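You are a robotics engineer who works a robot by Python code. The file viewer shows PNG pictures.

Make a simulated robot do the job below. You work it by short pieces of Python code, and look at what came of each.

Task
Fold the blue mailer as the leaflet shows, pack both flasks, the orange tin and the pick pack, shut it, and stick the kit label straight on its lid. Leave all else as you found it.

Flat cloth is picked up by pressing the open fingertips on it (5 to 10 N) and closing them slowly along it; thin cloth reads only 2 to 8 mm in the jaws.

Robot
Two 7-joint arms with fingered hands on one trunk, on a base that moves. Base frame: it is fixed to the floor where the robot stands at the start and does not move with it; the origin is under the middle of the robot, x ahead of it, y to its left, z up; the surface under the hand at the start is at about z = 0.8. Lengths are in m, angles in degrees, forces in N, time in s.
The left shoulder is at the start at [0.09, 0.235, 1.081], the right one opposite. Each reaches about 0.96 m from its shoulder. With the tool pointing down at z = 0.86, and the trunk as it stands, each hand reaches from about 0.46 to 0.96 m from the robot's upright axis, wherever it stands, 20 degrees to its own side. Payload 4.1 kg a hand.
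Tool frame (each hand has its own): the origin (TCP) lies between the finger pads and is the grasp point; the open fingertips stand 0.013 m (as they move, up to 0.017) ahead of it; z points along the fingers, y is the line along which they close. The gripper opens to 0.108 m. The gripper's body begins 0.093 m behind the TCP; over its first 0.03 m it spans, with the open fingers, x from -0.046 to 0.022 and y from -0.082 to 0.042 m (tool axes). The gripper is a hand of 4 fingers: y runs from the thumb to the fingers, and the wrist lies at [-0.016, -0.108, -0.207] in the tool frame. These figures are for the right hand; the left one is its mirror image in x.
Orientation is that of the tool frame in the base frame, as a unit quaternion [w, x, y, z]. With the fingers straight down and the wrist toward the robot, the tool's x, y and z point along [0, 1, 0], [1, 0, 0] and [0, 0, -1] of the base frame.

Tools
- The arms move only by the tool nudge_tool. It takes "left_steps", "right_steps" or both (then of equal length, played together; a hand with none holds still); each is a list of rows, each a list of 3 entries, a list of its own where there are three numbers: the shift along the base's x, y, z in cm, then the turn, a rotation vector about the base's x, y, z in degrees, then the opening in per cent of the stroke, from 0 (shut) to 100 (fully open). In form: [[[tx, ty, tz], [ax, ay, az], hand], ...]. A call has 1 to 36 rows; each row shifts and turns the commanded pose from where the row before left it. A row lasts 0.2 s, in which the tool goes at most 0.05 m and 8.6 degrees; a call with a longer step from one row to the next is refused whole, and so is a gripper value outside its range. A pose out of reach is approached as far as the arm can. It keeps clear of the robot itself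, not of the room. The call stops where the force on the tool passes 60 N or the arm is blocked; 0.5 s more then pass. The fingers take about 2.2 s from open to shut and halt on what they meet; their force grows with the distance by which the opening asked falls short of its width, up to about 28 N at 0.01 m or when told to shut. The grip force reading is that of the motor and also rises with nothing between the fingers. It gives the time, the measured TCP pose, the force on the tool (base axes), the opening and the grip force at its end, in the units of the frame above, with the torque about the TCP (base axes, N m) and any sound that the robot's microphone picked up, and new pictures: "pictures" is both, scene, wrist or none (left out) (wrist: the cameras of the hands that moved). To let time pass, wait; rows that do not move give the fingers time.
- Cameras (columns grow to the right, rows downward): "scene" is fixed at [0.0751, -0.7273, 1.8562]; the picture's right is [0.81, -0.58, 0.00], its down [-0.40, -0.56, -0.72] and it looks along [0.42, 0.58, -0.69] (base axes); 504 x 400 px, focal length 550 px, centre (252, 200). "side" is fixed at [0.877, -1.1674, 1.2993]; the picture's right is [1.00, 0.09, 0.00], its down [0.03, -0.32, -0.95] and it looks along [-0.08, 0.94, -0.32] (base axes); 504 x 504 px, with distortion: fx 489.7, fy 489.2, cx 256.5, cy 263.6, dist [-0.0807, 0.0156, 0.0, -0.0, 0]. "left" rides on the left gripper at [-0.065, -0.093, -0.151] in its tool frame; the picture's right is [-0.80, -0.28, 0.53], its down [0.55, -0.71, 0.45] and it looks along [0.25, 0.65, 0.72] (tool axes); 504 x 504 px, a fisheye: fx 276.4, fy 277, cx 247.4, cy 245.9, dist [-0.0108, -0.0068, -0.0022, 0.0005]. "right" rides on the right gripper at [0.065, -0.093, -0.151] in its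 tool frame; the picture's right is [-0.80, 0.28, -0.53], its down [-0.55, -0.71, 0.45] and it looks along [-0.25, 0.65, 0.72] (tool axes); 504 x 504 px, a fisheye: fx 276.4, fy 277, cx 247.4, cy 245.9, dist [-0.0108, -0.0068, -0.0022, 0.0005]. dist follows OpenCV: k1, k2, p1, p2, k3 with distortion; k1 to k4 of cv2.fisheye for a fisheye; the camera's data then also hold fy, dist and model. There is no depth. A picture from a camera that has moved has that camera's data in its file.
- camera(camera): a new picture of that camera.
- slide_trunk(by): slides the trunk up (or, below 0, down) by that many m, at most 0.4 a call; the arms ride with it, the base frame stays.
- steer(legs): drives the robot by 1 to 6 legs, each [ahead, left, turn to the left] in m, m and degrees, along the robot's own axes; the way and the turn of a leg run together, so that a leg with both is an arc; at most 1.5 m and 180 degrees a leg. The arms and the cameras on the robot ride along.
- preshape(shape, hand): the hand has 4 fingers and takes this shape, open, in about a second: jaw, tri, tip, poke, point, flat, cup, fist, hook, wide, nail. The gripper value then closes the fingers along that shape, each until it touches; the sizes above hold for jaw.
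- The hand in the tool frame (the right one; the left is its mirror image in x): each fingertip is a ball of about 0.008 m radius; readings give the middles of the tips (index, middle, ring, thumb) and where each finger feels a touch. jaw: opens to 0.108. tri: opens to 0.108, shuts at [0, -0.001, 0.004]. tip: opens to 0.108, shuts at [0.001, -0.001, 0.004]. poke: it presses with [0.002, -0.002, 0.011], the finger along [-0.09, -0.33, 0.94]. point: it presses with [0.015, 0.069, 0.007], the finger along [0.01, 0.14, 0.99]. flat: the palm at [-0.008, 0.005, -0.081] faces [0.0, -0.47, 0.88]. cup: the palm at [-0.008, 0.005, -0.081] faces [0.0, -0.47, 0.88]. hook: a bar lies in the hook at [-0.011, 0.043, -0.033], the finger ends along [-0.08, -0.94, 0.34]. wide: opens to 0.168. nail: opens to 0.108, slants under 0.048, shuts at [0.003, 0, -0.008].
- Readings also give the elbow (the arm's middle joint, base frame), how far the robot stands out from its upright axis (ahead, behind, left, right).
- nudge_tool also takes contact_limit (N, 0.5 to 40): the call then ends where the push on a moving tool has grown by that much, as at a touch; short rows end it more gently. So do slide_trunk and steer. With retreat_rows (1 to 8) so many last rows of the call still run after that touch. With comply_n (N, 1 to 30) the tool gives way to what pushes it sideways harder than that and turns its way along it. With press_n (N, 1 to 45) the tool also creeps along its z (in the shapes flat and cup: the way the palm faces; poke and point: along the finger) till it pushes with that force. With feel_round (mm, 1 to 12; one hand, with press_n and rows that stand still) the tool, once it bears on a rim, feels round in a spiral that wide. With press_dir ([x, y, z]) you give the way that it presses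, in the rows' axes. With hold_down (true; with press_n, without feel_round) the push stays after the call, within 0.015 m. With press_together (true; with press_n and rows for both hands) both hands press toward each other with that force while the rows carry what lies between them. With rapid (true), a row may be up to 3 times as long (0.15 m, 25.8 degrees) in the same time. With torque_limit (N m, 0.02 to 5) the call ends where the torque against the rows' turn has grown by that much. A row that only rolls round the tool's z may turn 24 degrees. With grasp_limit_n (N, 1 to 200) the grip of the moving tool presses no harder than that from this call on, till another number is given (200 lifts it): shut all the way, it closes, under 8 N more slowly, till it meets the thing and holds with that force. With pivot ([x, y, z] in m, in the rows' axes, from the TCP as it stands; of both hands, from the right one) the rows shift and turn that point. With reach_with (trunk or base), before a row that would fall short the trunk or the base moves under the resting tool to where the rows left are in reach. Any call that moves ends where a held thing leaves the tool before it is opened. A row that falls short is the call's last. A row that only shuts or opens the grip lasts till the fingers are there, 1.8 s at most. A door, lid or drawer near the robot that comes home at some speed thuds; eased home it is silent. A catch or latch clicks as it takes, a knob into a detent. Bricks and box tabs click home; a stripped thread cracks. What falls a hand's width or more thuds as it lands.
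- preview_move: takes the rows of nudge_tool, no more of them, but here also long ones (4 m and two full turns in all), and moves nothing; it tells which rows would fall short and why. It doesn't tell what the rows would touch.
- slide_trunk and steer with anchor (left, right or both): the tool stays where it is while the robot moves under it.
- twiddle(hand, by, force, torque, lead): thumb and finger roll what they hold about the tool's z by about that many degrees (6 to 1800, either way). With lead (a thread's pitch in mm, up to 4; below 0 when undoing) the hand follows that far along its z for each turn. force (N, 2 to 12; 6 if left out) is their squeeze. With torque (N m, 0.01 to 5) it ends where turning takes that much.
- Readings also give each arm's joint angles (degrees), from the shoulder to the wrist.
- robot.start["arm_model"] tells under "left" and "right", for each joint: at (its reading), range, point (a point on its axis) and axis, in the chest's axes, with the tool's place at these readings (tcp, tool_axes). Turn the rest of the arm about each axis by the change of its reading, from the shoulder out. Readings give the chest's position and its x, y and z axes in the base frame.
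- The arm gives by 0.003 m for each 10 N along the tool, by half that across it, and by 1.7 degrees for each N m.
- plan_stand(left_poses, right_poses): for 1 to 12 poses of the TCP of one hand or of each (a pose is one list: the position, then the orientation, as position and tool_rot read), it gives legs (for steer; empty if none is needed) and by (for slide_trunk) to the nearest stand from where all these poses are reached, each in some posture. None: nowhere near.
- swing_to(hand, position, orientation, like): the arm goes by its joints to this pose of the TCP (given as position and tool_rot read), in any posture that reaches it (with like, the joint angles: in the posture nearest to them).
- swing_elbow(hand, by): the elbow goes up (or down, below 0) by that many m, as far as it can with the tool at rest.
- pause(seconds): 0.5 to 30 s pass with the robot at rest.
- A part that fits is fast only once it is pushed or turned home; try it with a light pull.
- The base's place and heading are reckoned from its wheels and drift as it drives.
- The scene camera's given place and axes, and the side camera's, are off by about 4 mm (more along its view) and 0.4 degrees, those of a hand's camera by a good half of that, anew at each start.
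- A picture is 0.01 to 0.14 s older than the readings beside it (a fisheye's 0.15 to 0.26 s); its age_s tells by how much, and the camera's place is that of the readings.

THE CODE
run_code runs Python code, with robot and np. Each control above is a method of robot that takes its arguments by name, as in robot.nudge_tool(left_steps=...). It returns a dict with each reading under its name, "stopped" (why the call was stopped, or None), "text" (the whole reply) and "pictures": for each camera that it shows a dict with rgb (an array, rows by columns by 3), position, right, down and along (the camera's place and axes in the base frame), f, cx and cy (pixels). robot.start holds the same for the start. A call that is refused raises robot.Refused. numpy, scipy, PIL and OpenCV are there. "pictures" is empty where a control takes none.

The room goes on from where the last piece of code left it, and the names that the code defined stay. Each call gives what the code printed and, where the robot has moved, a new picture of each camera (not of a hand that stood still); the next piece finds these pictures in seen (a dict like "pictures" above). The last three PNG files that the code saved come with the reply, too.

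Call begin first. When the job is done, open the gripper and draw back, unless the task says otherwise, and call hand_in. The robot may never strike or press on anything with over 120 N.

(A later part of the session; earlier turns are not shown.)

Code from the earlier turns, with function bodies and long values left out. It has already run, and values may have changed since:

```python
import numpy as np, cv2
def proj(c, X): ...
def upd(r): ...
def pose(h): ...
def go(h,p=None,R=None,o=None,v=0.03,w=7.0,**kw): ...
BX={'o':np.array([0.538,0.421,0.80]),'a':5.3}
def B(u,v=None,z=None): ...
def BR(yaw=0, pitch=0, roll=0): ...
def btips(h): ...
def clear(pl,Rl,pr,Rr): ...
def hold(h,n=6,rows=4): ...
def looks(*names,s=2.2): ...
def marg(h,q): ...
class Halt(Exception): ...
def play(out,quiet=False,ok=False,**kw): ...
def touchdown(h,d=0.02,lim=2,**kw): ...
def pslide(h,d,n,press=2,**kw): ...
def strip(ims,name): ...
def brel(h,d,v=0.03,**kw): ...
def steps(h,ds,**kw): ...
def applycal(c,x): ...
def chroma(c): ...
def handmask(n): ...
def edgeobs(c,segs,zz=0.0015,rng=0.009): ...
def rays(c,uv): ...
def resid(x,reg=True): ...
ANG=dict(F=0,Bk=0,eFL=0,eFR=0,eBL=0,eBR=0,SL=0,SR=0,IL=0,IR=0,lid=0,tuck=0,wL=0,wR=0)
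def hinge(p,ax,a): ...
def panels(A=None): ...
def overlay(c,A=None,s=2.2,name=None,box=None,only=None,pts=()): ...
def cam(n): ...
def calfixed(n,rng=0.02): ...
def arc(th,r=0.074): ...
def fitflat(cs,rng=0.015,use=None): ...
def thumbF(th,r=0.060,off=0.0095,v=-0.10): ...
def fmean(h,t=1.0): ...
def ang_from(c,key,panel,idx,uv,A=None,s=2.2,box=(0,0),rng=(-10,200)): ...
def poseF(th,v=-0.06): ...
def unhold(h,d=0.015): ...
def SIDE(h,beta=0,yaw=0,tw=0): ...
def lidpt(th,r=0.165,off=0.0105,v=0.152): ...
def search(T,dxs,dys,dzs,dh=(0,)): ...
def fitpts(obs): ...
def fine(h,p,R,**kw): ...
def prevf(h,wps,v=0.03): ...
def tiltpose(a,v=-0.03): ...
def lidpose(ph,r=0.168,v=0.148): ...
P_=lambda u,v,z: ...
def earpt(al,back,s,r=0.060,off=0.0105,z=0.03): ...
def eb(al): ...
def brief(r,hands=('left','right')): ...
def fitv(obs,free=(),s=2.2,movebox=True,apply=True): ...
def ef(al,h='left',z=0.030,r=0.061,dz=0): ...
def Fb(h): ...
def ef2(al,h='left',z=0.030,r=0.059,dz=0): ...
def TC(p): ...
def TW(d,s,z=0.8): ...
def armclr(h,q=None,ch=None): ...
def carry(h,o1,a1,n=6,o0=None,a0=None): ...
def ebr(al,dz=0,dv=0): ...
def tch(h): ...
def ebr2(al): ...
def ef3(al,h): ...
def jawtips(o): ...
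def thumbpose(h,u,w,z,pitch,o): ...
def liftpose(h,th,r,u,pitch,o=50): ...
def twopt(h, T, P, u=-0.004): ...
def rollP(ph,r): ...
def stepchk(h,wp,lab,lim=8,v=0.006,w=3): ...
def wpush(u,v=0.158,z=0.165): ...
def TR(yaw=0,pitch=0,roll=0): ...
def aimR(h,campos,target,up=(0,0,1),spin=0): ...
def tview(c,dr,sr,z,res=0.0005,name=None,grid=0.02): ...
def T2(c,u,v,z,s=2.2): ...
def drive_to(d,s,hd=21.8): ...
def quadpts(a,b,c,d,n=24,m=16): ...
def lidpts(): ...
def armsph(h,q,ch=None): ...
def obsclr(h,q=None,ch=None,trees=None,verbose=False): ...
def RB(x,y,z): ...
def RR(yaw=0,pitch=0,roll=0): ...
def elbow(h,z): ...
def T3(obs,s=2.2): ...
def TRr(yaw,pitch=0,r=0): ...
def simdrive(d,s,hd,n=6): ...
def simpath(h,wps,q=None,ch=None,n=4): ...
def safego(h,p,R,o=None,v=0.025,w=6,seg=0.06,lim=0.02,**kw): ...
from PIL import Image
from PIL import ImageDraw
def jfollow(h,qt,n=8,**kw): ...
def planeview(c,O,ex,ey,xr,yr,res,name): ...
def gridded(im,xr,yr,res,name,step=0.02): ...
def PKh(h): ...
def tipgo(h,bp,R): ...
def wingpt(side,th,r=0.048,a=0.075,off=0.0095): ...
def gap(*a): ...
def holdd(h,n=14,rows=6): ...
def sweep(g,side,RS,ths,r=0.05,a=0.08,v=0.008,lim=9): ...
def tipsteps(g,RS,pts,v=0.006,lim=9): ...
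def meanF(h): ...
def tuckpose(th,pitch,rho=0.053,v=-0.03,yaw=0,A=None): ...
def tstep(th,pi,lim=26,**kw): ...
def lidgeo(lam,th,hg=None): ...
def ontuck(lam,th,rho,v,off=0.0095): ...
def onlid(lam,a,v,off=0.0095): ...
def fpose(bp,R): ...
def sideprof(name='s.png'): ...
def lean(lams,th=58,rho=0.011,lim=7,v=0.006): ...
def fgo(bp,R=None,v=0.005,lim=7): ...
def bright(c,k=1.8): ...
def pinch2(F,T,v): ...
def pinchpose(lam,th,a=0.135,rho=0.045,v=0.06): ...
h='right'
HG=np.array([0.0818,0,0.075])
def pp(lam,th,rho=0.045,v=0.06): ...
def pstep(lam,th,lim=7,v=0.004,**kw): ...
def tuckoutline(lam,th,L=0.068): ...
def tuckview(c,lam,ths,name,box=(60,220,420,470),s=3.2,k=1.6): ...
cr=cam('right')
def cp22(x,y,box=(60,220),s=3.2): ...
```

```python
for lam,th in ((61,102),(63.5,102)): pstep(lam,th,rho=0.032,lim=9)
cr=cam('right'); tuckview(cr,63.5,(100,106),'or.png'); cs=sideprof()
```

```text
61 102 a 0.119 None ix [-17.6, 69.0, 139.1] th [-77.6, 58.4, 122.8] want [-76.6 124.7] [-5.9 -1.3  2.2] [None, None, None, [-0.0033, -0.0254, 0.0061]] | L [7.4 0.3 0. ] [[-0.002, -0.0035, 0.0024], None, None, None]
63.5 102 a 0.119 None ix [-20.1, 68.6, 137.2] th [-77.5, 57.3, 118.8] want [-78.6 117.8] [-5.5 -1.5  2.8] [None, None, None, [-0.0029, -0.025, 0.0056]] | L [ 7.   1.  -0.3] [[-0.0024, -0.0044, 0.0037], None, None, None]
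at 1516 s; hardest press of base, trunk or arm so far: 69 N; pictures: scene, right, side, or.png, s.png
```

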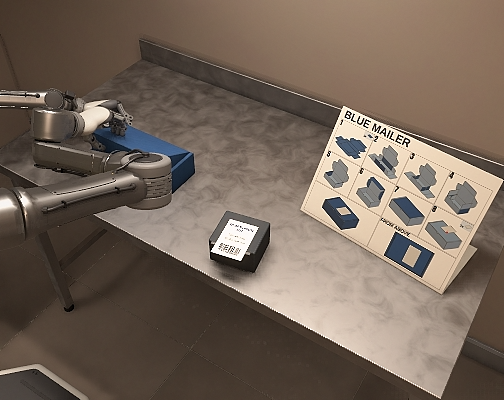

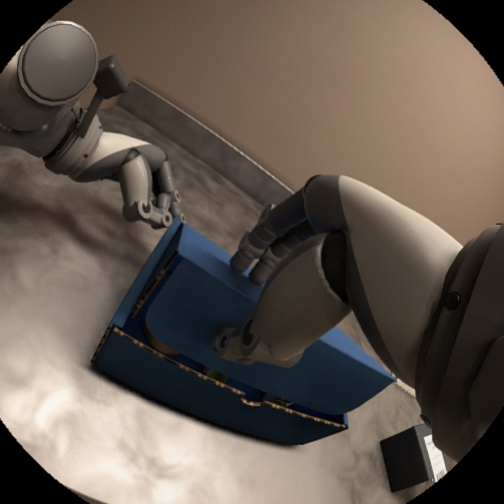

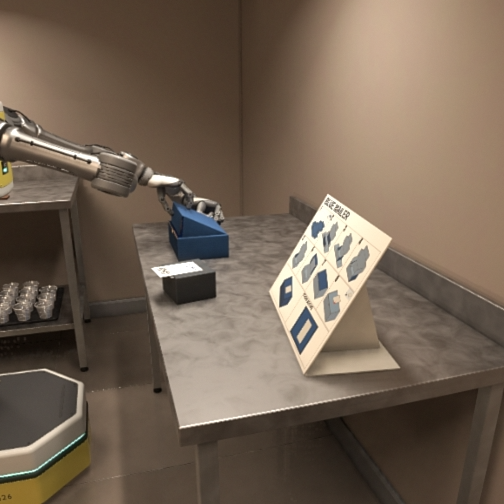

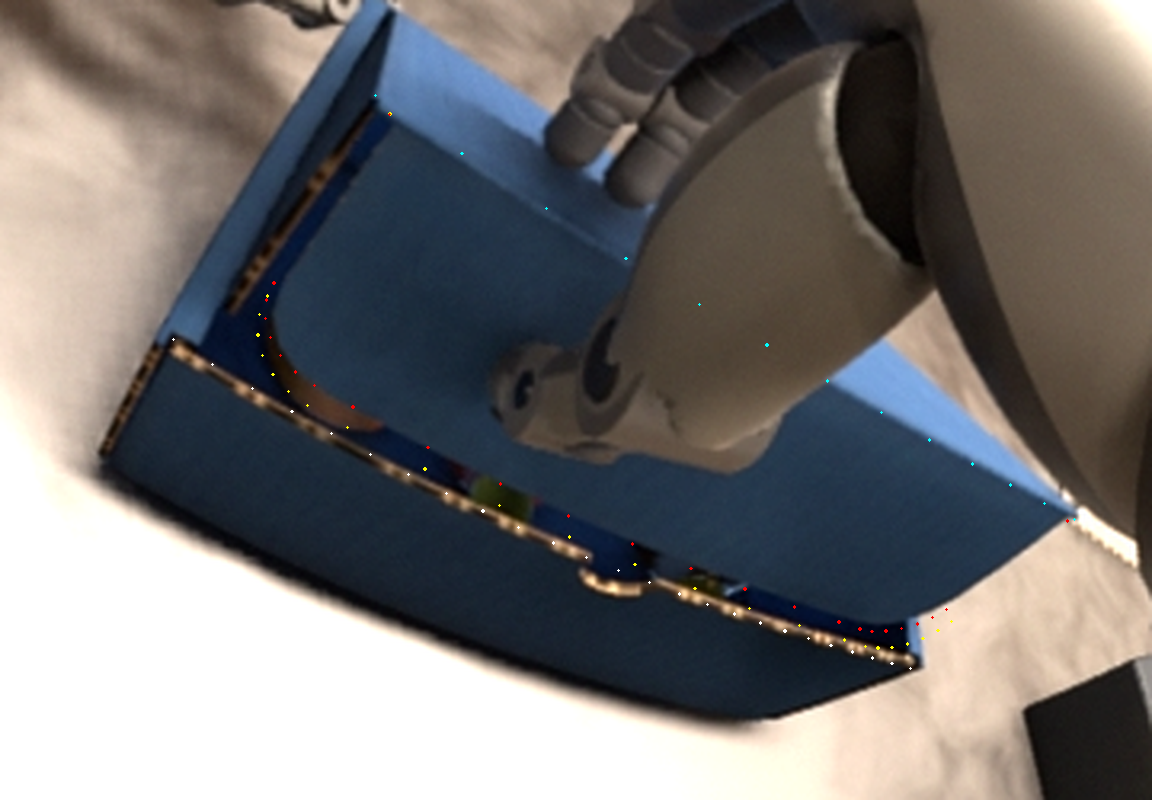

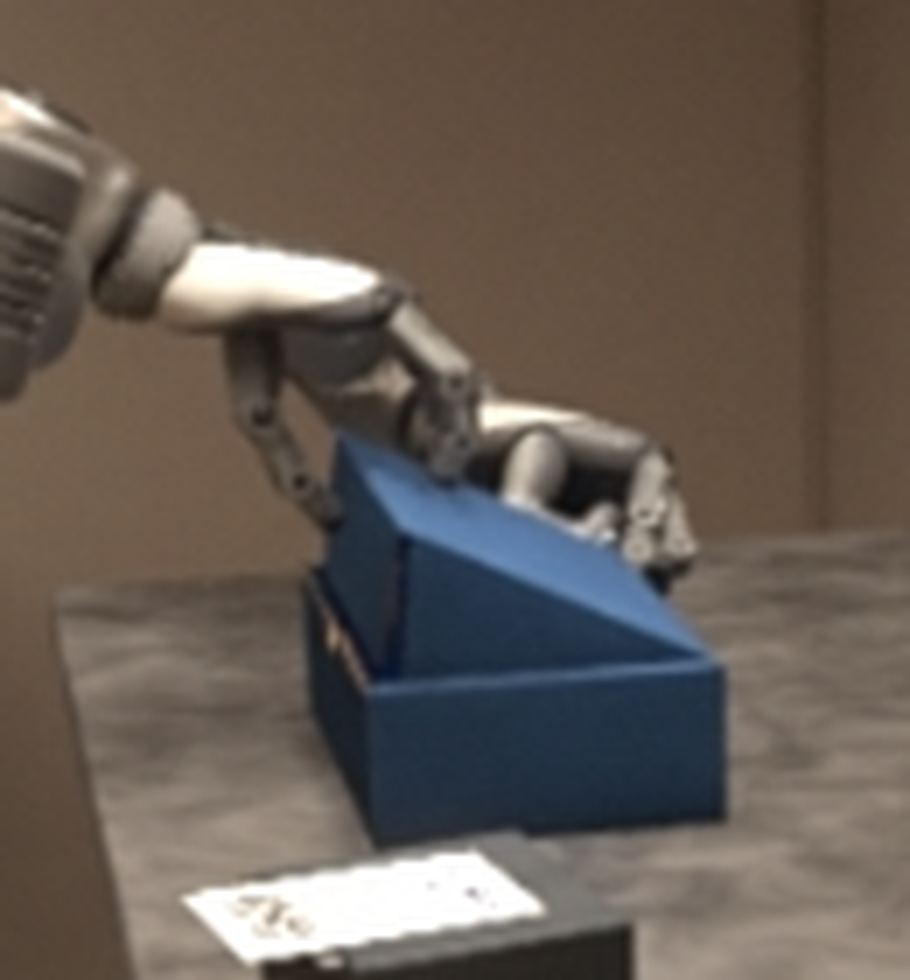

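```python
for lam,th in ((68,99),(73,96)): pstep(lam,th,rho=0.031,lim=9,v=0.008)
cr=cam('right'); tuckview(cr,73,(100,),'or.png'); cs=sideprof()
```

```text
68 99 a 0.12 None ix [-26.2, 68.0, 129.4] th [-80.8, 57.9, 108.3] want [-82.8 106.9] [-5.4 -2.3  1.7] [None, None, None, [-0.0019, -0.0248, 0.0061]] | L [ 4.6  0.8 -0.3] [[-0.0016, -0.0067, 0.0032], None, None, None]
73 96 a 0.121 None ix [-31.1, 68.2, 118.3] th [-87.1, 56.5, 92.6] want [-86.4  93.2] [-2.8 -1.3  2.7] [[0.0076, 0.0259, 0.0096], [-0.0103, 0.0289, 0.0123], None, [-0.0011, -0.0248, 0.0057]] | L [ 2.8  0.6 -0.5] [[-0.0031, -0.0065, 0.0029], None, None, None]
at 1518 s; hardest press of base, trunk or arm so far: 69 N; pictures: scene, right, side, or.png, s.png
```

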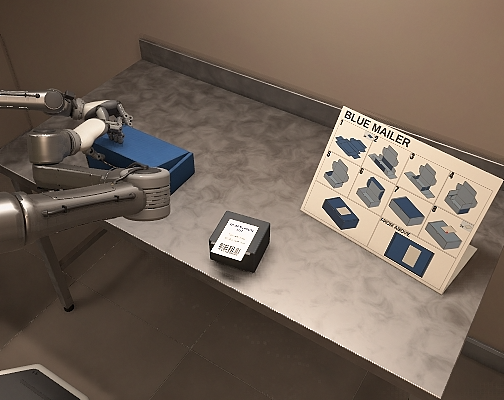

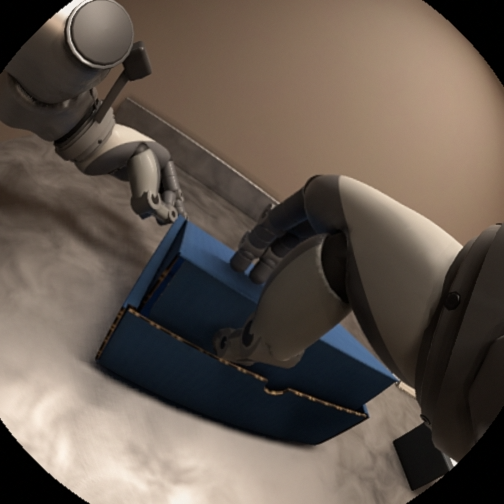

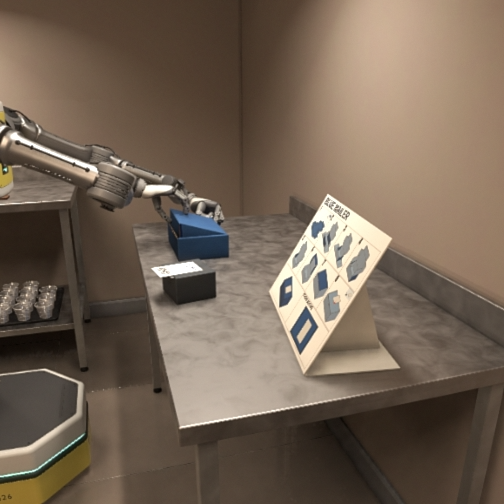

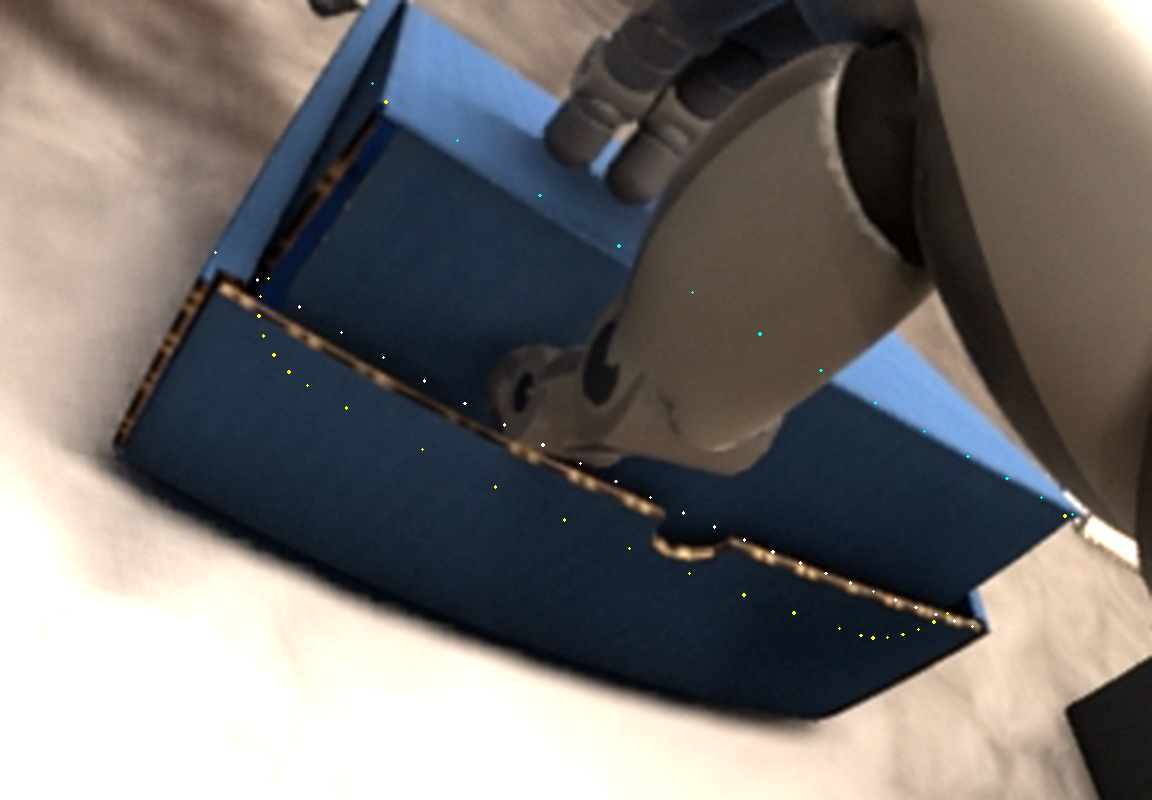

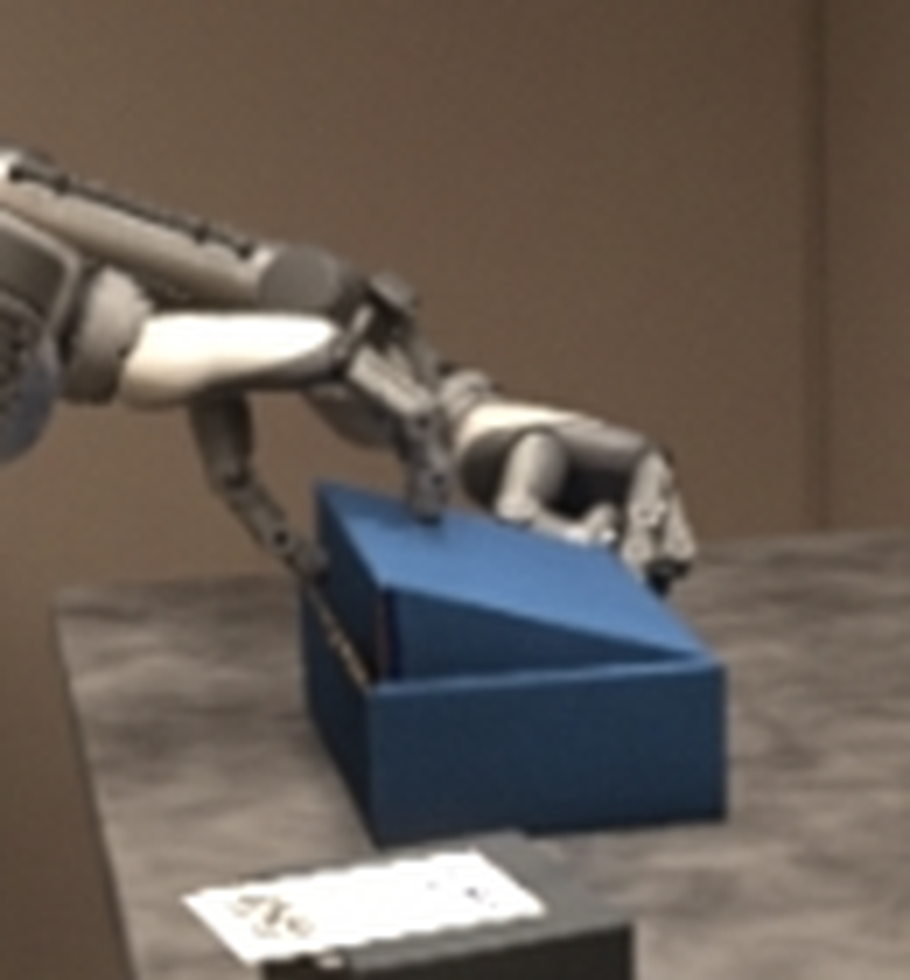

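```python
BX['o']=B(-0.003,0,0); BX['a']+=1.0
def lidpress(lam,a,pit,o,v=0.06,vel=0.005,lim=12,off=0.0095):
    f,t=jawtips(o); R=BR(0,pit); p=B(*onlid(lam,a,v,off))-R@np.array([0,f[1],f[2]])
    for k in range(2):
        r=go(h,p,R,o,v=vel,w=3,quiet=True,ok=True)
        if not (r['stopped'] and 'held thing' in r['stopped']): break
    t=btips(h); print(lam,r['stopped'],'ix',t[0].tolist(),'th',t[3].tolist(),np.round(Fb(h),1),tch(h),'| L',np.round(Fb('left'),1),[l for l in r['text'].split('\n') if 'heard' in l])
    if r['stopped'] or np.linalg.norm(Fb(h))>lim: raise Halt('x')
lidpress(73.5,0.121,21,52); lidpress(74,0.123,14,64); lidpress(76,0.126,8,76); lidpress(80,0.13,4,80); lidpress(84,0.133,2,80)
cr=cam('right'); cs=sideprof()
```

```text
73.5 None ix [-30.5, 71.2, 119.4] th [-97.7, 59.0, 95.0] [-0.2  0.8 -0.4] None | L [ 0.9  0.6 -0.9] []
74 None ix [-31.5, 66.6, 118.7] th [-113.7, 55.0, 97.9] [0.3 0.5 1.5] [None, [-0.012, 0.0441, 0.0134], None, None] | L [-0.2 -0.3  0.4] []
76 None ix [-38.2, 66.9, 114.4] th [-133.2, 55.0, 101.2] [ 1.1 -0.1  1.2] [None, [-0.0126, 0.0529, 0.013], None, None] | L [ 0.4  0.3 -0.4] []
80 None ix [-45.4, 68.8, 107.1] th [-146.5, 54.5, 102.8] [ 1.4 -0.1  1.2] [None, [-0.0135, 0.0534, 0.0138], None, None] | L [-0.4 -0.2 -0.6] []
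84 None ix [-47.8, 68.1, 97.6] th [-149.0, 53.9, 95.9] [ 0.8 -0.8  1.7] [None, [-0.0109, 0.0507, 0.0124], None, None] | L [-0.6 -0.2  0.2] []
at 1523 s; hardest press of base, trunk or arm so far: 69 N; pictures: scene, right, side, s.png
```

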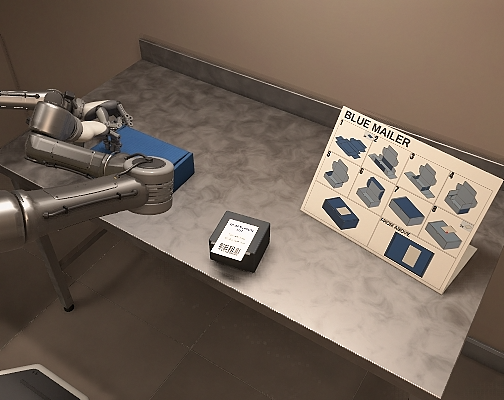

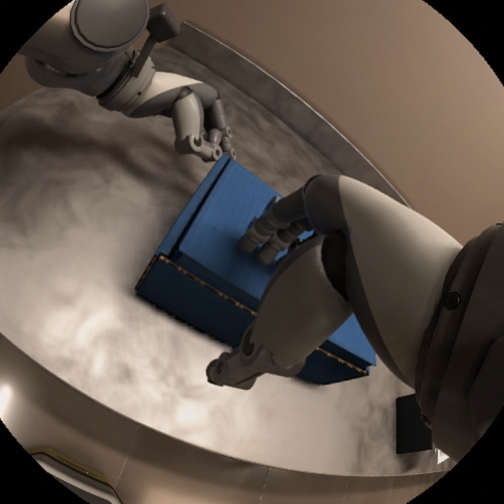

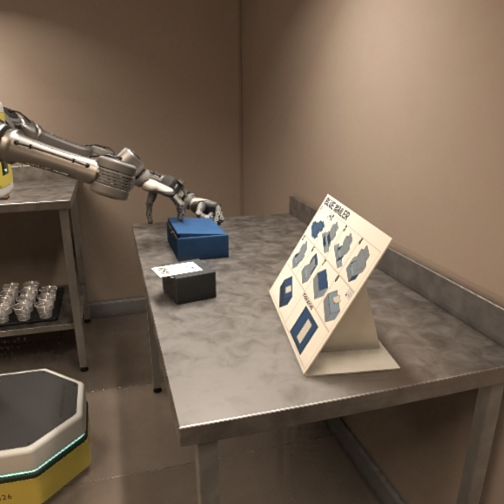

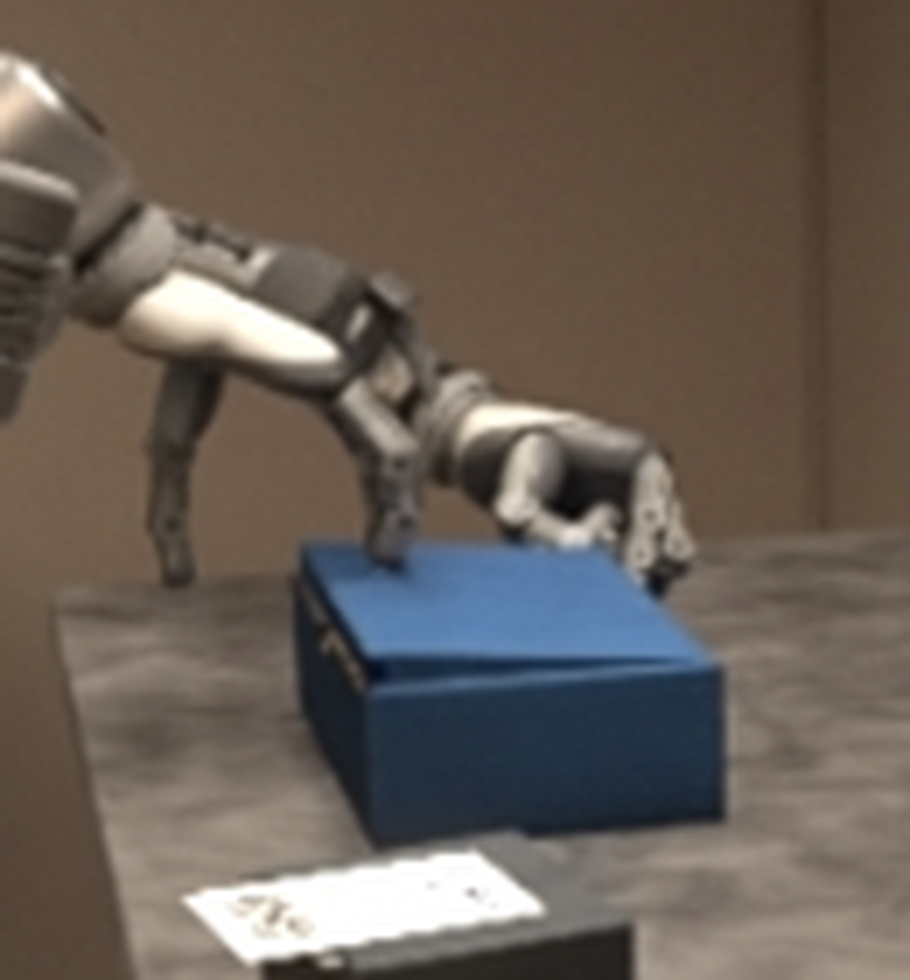

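```python
import time,inspect
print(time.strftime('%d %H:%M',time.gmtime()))
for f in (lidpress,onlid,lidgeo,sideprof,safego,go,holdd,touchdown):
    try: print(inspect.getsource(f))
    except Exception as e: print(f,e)
print(ANG,BX)
brief()
for c in ('scene','side','left','right'): cam(c)
sideprof('sp.png')
```

```text
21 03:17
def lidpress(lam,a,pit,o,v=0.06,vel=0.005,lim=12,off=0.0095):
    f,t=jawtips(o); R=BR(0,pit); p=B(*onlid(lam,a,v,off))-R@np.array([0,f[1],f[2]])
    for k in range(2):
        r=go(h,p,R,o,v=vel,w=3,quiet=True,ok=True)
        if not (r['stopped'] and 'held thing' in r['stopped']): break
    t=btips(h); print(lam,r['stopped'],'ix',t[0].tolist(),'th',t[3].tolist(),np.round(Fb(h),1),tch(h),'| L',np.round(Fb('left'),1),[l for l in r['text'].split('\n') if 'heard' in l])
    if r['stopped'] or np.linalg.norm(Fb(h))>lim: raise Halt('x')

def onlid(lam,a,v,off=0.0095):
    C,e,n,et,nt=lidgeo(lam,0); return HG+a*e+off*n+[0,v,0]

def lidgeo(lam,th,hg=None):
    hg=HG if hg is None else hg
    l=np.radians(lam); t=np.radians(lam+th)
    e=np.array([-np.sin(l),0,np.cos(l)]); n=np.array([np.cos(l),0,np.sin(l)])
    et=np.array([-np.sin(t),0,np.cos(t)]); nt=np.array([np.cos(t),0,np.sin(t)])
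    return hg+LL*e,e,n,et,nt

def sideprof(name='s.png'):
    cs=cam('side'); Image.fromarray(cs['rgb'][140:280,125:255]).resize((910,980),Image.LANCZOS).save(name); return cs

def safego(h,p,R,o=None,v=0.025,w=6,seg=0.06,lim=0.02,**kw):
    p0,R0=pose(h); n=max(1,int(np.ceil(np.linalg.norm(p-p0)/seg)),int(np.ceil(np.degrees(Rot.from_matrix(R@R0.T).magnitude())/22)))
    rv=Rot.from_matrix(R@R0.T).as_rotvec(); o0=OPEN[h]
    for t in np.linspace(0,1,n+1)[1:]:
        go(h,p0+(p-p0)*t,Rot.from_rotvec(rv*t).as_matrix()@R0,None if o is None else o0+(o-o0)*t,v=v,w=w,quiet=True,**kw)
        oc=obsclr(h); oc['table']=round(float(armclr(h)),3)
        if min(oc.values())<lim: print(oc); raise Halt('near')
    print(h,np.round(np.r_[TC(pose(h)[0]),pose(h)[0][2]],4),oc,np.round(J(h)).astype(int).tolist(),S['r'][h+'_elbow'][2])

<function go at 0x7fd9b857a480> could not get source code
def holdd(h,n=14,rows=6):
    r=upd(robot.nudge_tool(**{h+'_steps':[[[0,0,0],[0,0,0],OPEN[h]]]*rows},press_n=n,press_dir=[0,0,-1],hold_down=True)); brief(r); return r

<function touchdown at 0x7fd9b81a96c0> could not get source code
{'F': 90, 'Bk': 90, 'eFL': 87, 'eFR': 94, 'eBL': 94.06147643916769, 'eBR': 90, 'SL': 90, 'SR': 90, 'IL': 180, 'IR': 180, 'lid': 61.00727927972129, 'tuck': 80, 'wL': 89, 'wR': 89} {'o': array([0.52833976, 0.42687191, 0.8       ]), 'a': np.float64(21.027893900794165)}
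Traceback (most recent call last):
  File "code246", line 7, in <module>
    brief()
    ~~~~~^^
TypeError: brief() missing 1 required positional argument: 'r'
at 1523 s; hardest press of base, trunk or arm so far: 69 N; pictures: none, as the robot has not moved
```

```python
for c in ('scene','left','right'):
    Image.fromarray(cam(c)['rgb']).resize((1008,1008 if c!='scene' else 800),Image.LANCZOS).save(c+'_n.png')
print(h,btips('right'),btips('left'),Fb('right'),Fb('left'))
```

```text
right [[ -47.8   68.1   97.6]
 [ -47.1   50.2   98.1]
 [ -46.4   33.6  101.9]
 [-149.    53.9   95.9]] [[ 87.8 107.6  57.9]
 [ 82.7 159.6  74.7]
 [ 79.6 176.   63.6]
 [ 83.6 146.6  84.3]] [ 0.75399464 -0.82552534  1.7       ] [-0.61023189 -0.19395113  0.2       ]
at 1523 s; hardest press of base, trunk or arm so far: 69 N; pictures: scene_n.png, left_n.png, right_n.png
```

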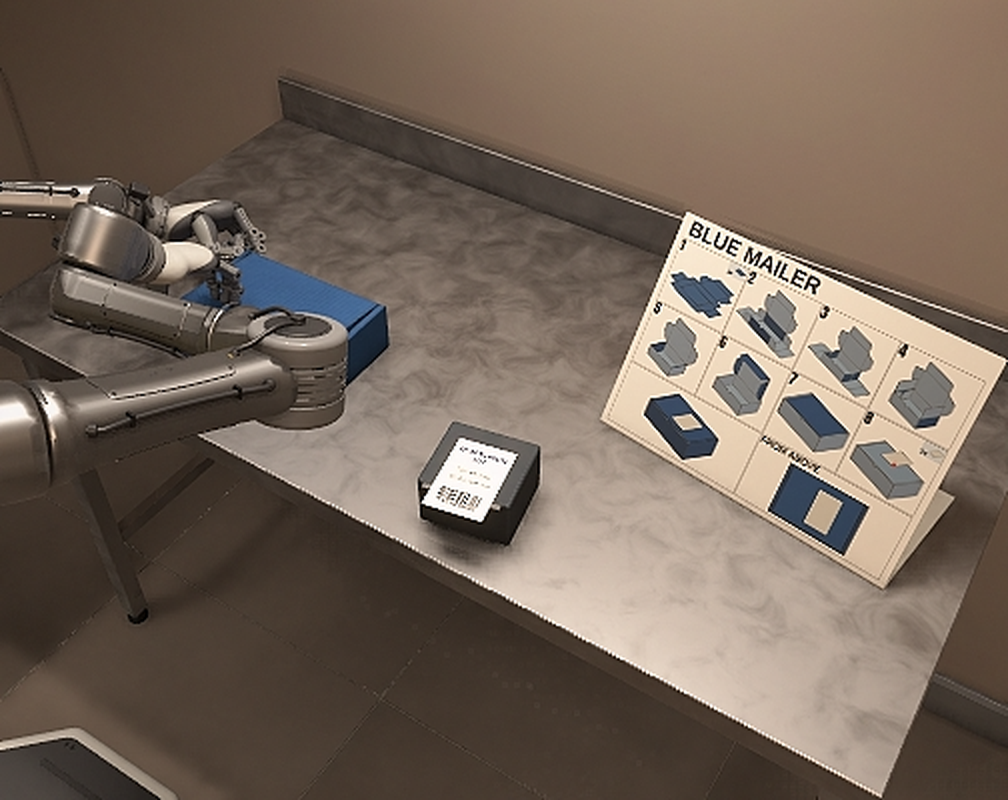

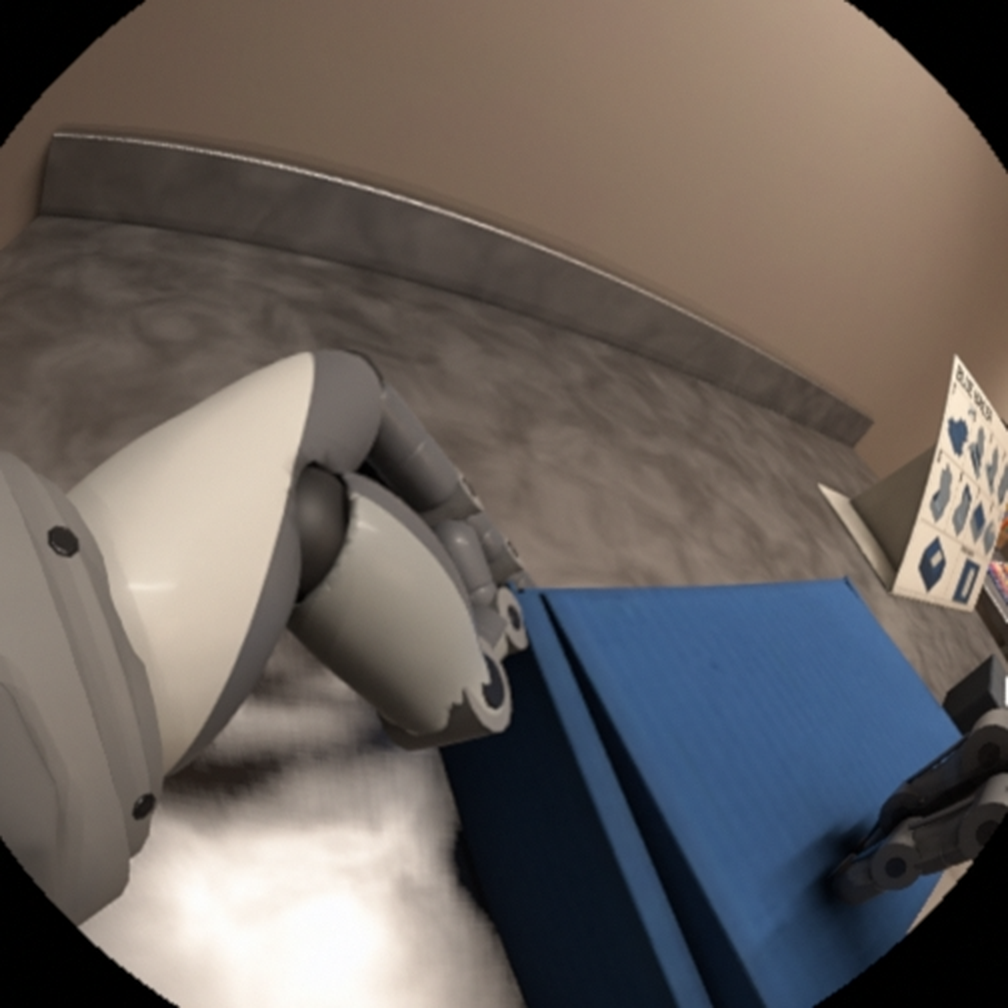

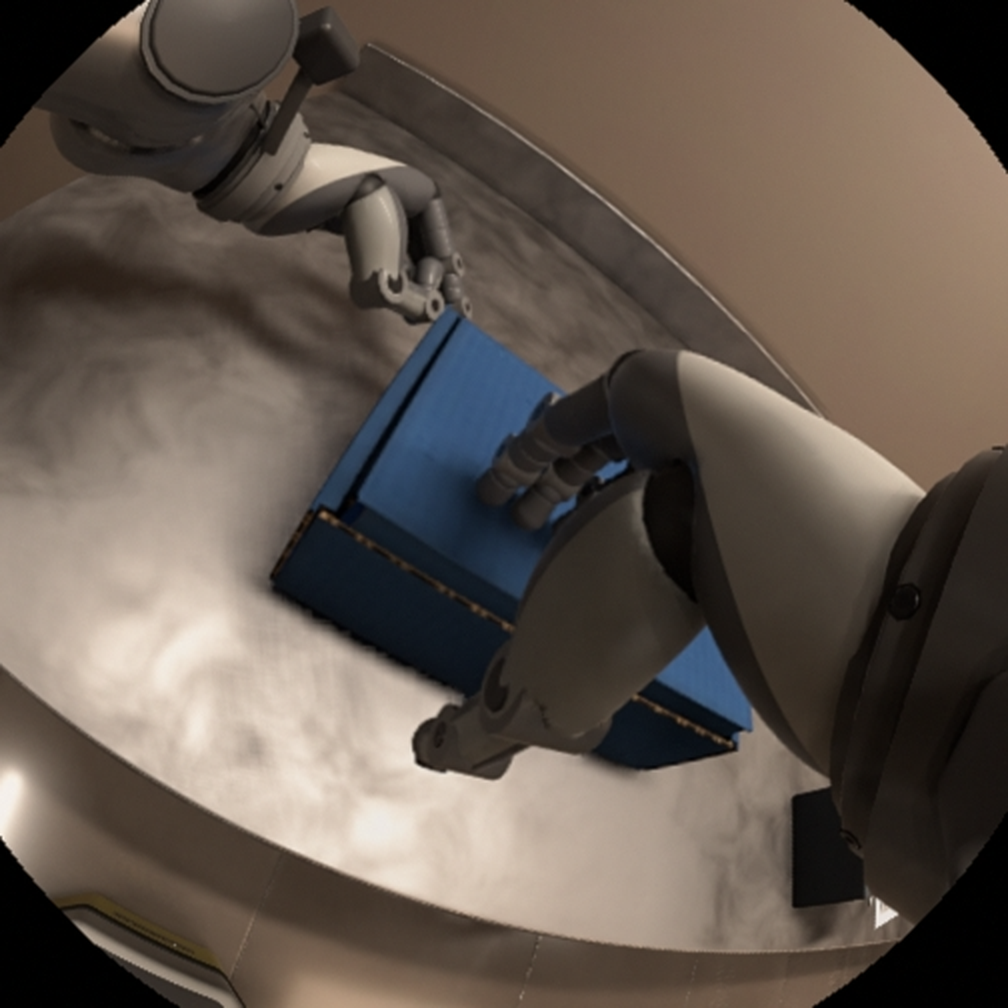

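```python
h='right'
for lam in (87,88.5,89.5):
    lidpress(lam,0.135,2,80)
sideprof('sp.png')
```

```text
87 None ix [-55.9, 68.2, 91.0] th [-157.1, 53.8, 89.4] [-0.1 -1.   1.5] [None, [-0.0132, 0.0521, 0.013], None, None] | L [-0.1  0.6  0.1] []
88.5 None ix [-54.2, 67.2, 88.3] th [-155.4, 52.9, 86.7] [-0.2 -0.8  2.4] [None, [-0.0135, 0.0498, 0.0131], None, None] | L [0.9 0.6 0.5] []
89.5 None ix [-53.5, 69.7, 84.8] th [-154.8, 55.6, 83.9] [-1.   0.9  1.3] [None, [-0.0107, 0.0501, 0.0132], None, None] | L [0.4 1.6 0.1] []
at 1525 s; hardest press of base, trunk or arm so far: 69 N; pictures: scene, right, side, sp.png
```

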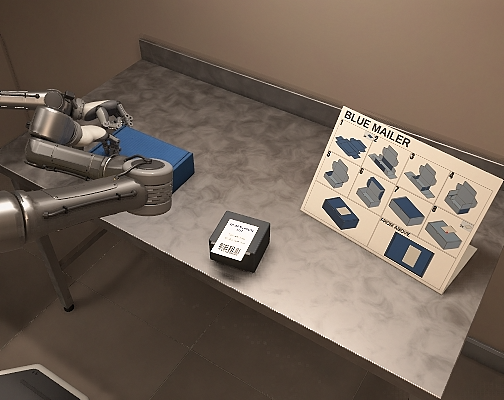

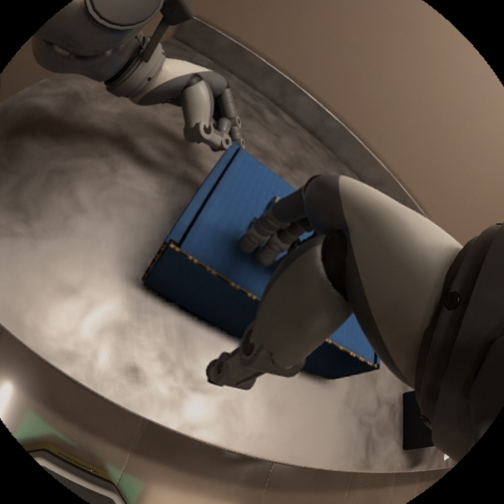

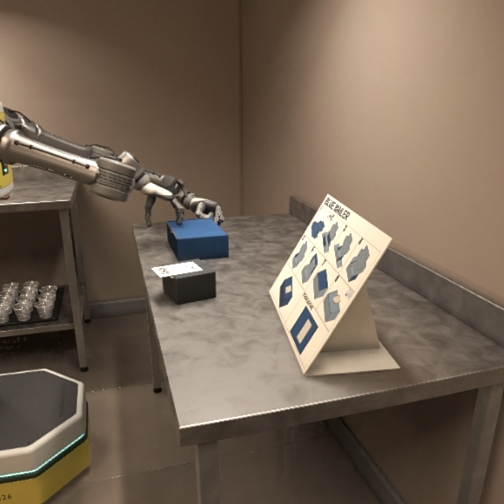

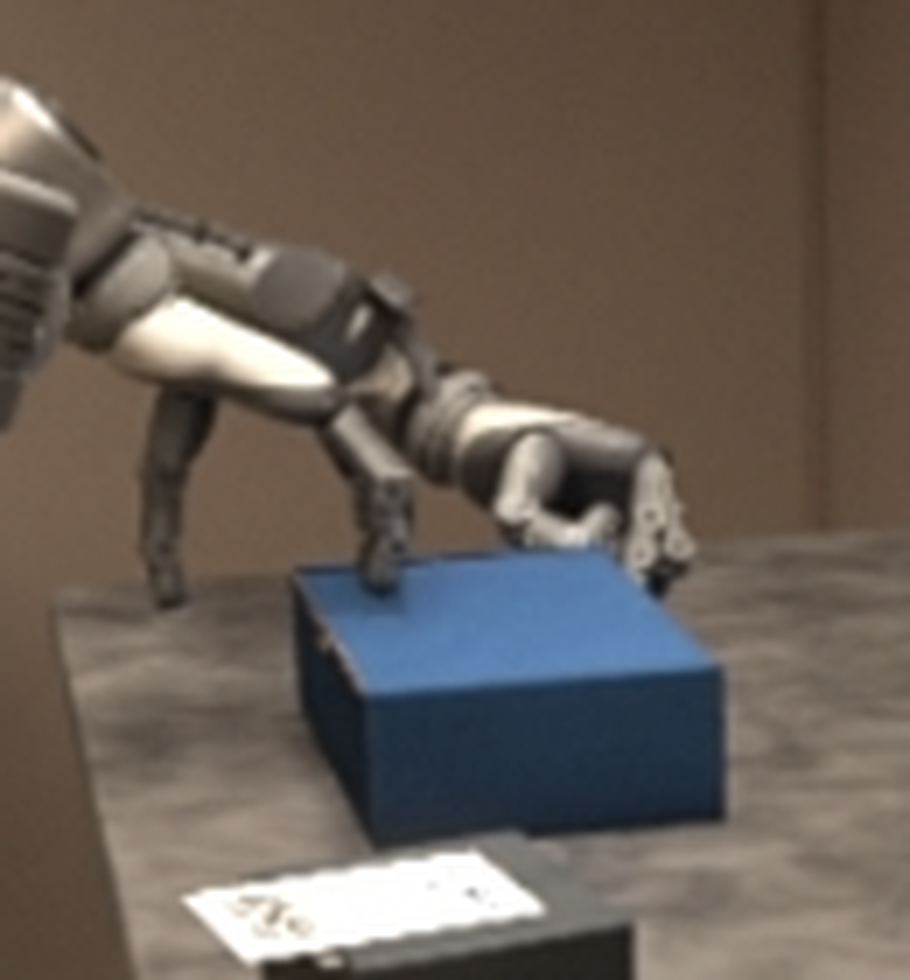

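```python
for lam in (90.3,91.0,91.7):
    lidpress(lam,0.135,2,80,lim=9)
    if Fb('right')[2]>5: break
sideprof('sp.png')
```

```text
90.3 None ix [-54.4, 68.0, 83.8] th [-155.6, 53.9, 82.9] [-0.9 -0.9  2.1] [None, [-0.012, 0.0517, 0.0133], None, None] | L [ 0.2  0.5 -0.5] []
91.0 None ix [-52.5, 68.2, 83.2] th [-153.8, 53.9, 81.4] [-0.6  1.   4.2] [None, [-0.0129, 0.0511, 0.0127], None, None] | L [-0.3  1.4 -0.7] []
91.7 None ix [-55.1, 68.2, 82.0] th [-156.2, 53.6, 79.5] [-1.1  1.2  8.6] [None, [-0.0119, 0.0522, 0.0122], None, None] | L [-0.3  1.3  0.4] []
at 1526 s; hardest press of base, trunk or arm so far: 69 N; pictures: scene, right, side, sp.png
```

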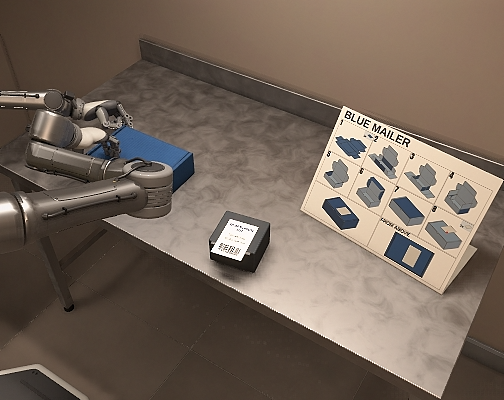

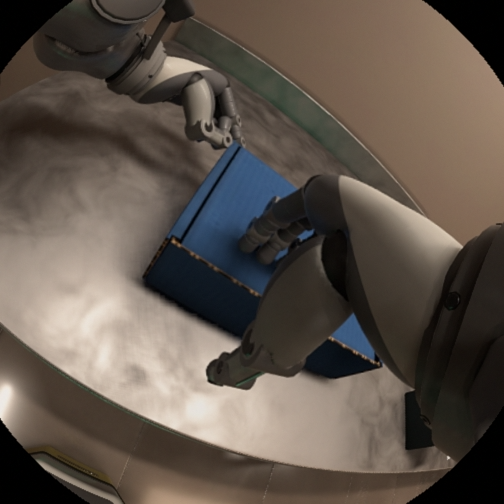

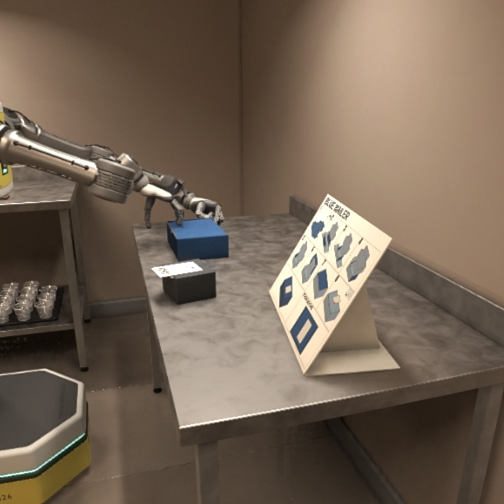

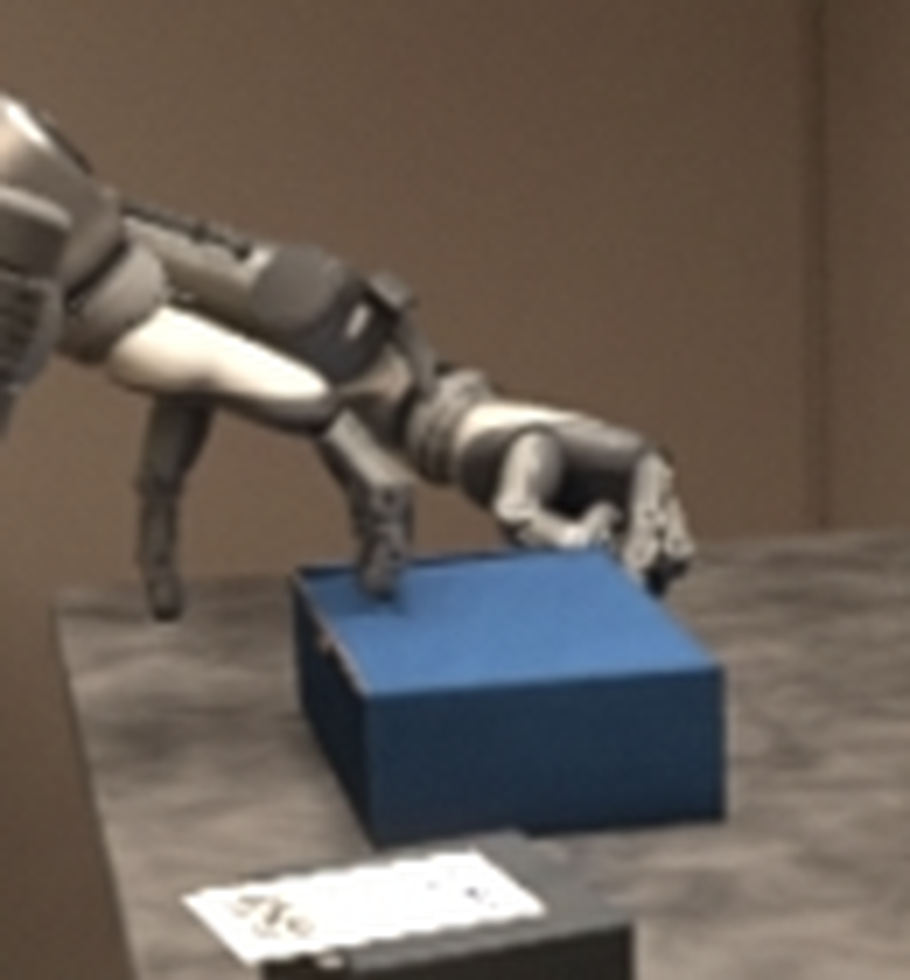

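```python
p,R=pose('left')
d=B(0.012,0.012,0)-B(0,0,0)
go('left',p+d,R,None,v=0.006,w=3)
d2=B(0.015,0.04,0.05)-B(0,0,0)
safego('left',p+d+d2,R,None,lim=-1)
r=upd(robot.pause(seconds=30)); brief(r)
print(btips('left'),btips('right'))
```

```text
t=1527.9 | l box=[98.8, 123.5, 56.7] F=[0.7, -0.2, -0.3] op=0.0004 g=0.0
    right_touch: [-, [-0.0108, 0.0524, 0.0135], -, -]
    hardest press of base, trunk or arm so far: 69 N
    stops so far: 1
left [0.3032 0.1892 0.9065] {'leaf': 0.619, 'lid': 0.061, 'disp': 0.491, 'wall': 0.35, 'table': 0.145} [56, 41, -55, 67, 110, -25, 25] 1.0827
t=1559.9 | l box=[111.5, 167.2, 106.2] F=[-0.8, -0.3, -0.1] op=0.0004 g=0.1 | r box=[-104.4, 60.0, 84.1] F=[0.1, -0.5, 7.6] op=0.0851 g=0.1
    left_mean force: [0.04, -0.04, 0.02]
    right_mean force: [0.74, 0.41, 9.08]
    right_touch: [-, [-0.0109, 0.0516, 0.0123], -, -]
    hardest press of base, trunk or arm so far: 69 N
    stops so far: 1
[[112.3 163.4 106.2]
 [107.8 215.4 123.9]
 [104.6 231.9 112.8]
 [108.6 202.1 133. ]] [[ -54.5   68.4   82. ]
 [ -53.    50.4   82.3]
 [ -53.    33.9   86.2]
 [-155.7   53.8   79.3]]
at 1560 s; hardest press of base, trunk or arm so far: 69 N; pictures: scene, left, side
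```

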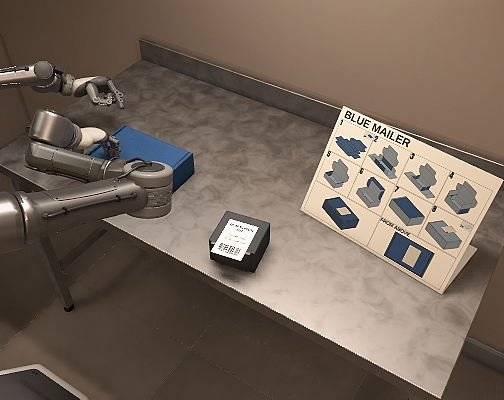

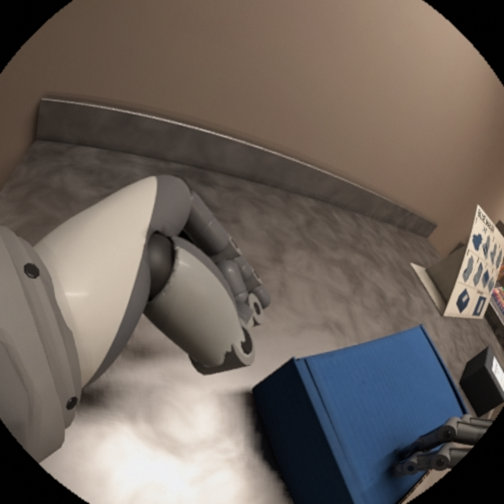

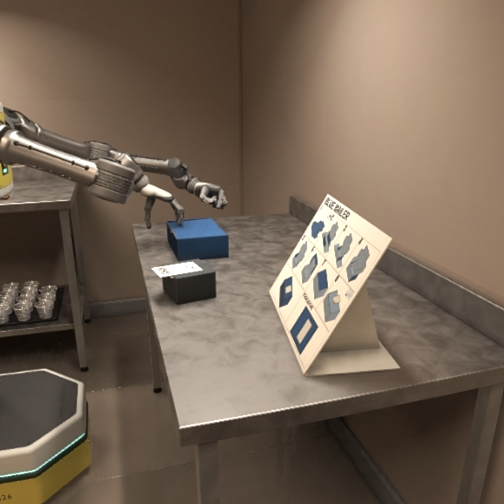

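```python
p,R=pose('right')
for dz in (0.002,0.004,0.007,0.012,0.02):
    r=go('right',p+[0,0,dz],R,80,v=0.003,w=3,quiet=True,ok=True)
    print(dz,r['stopped'],btips('right')[1],np.round(meanF('right'),2),tch('right'))
sideprof('sp.png')
Image.fromarray(cam('right')['rgb']).resize((1008,1008),Image.LANCZOS).save('r.png')
Image.fromarray(cam('left')['rgb'][252:,200:]).resize((1216,1008),Image.LANCZOS).save('l.png')
```

```text
0.002 None [-52.6  51.7  82.9] [0.84 0.12 9.08] [None, [-0.0118, 0.0521, 0.0136], None, None]
0.004 None [-53.2  49.1  83.4] [0.84 0.12 9.08] [None, [-0.0121, 0.0522, 0.0132], None, None]
0.007 None [-55.4  51.   87.5] [0.84 0.12 9.08] None
0.012 None [-52.8  48.4  92.8] [0.84 0.12 9.08] None
0.02 None [-53.6  51.4 102.4] [0.84 0.12 9.08] None
at 1563 s; hardest press of base, trunk or arm so far: 69 N; pictures: scene, right, side, sp.png, r.png, l.png
```

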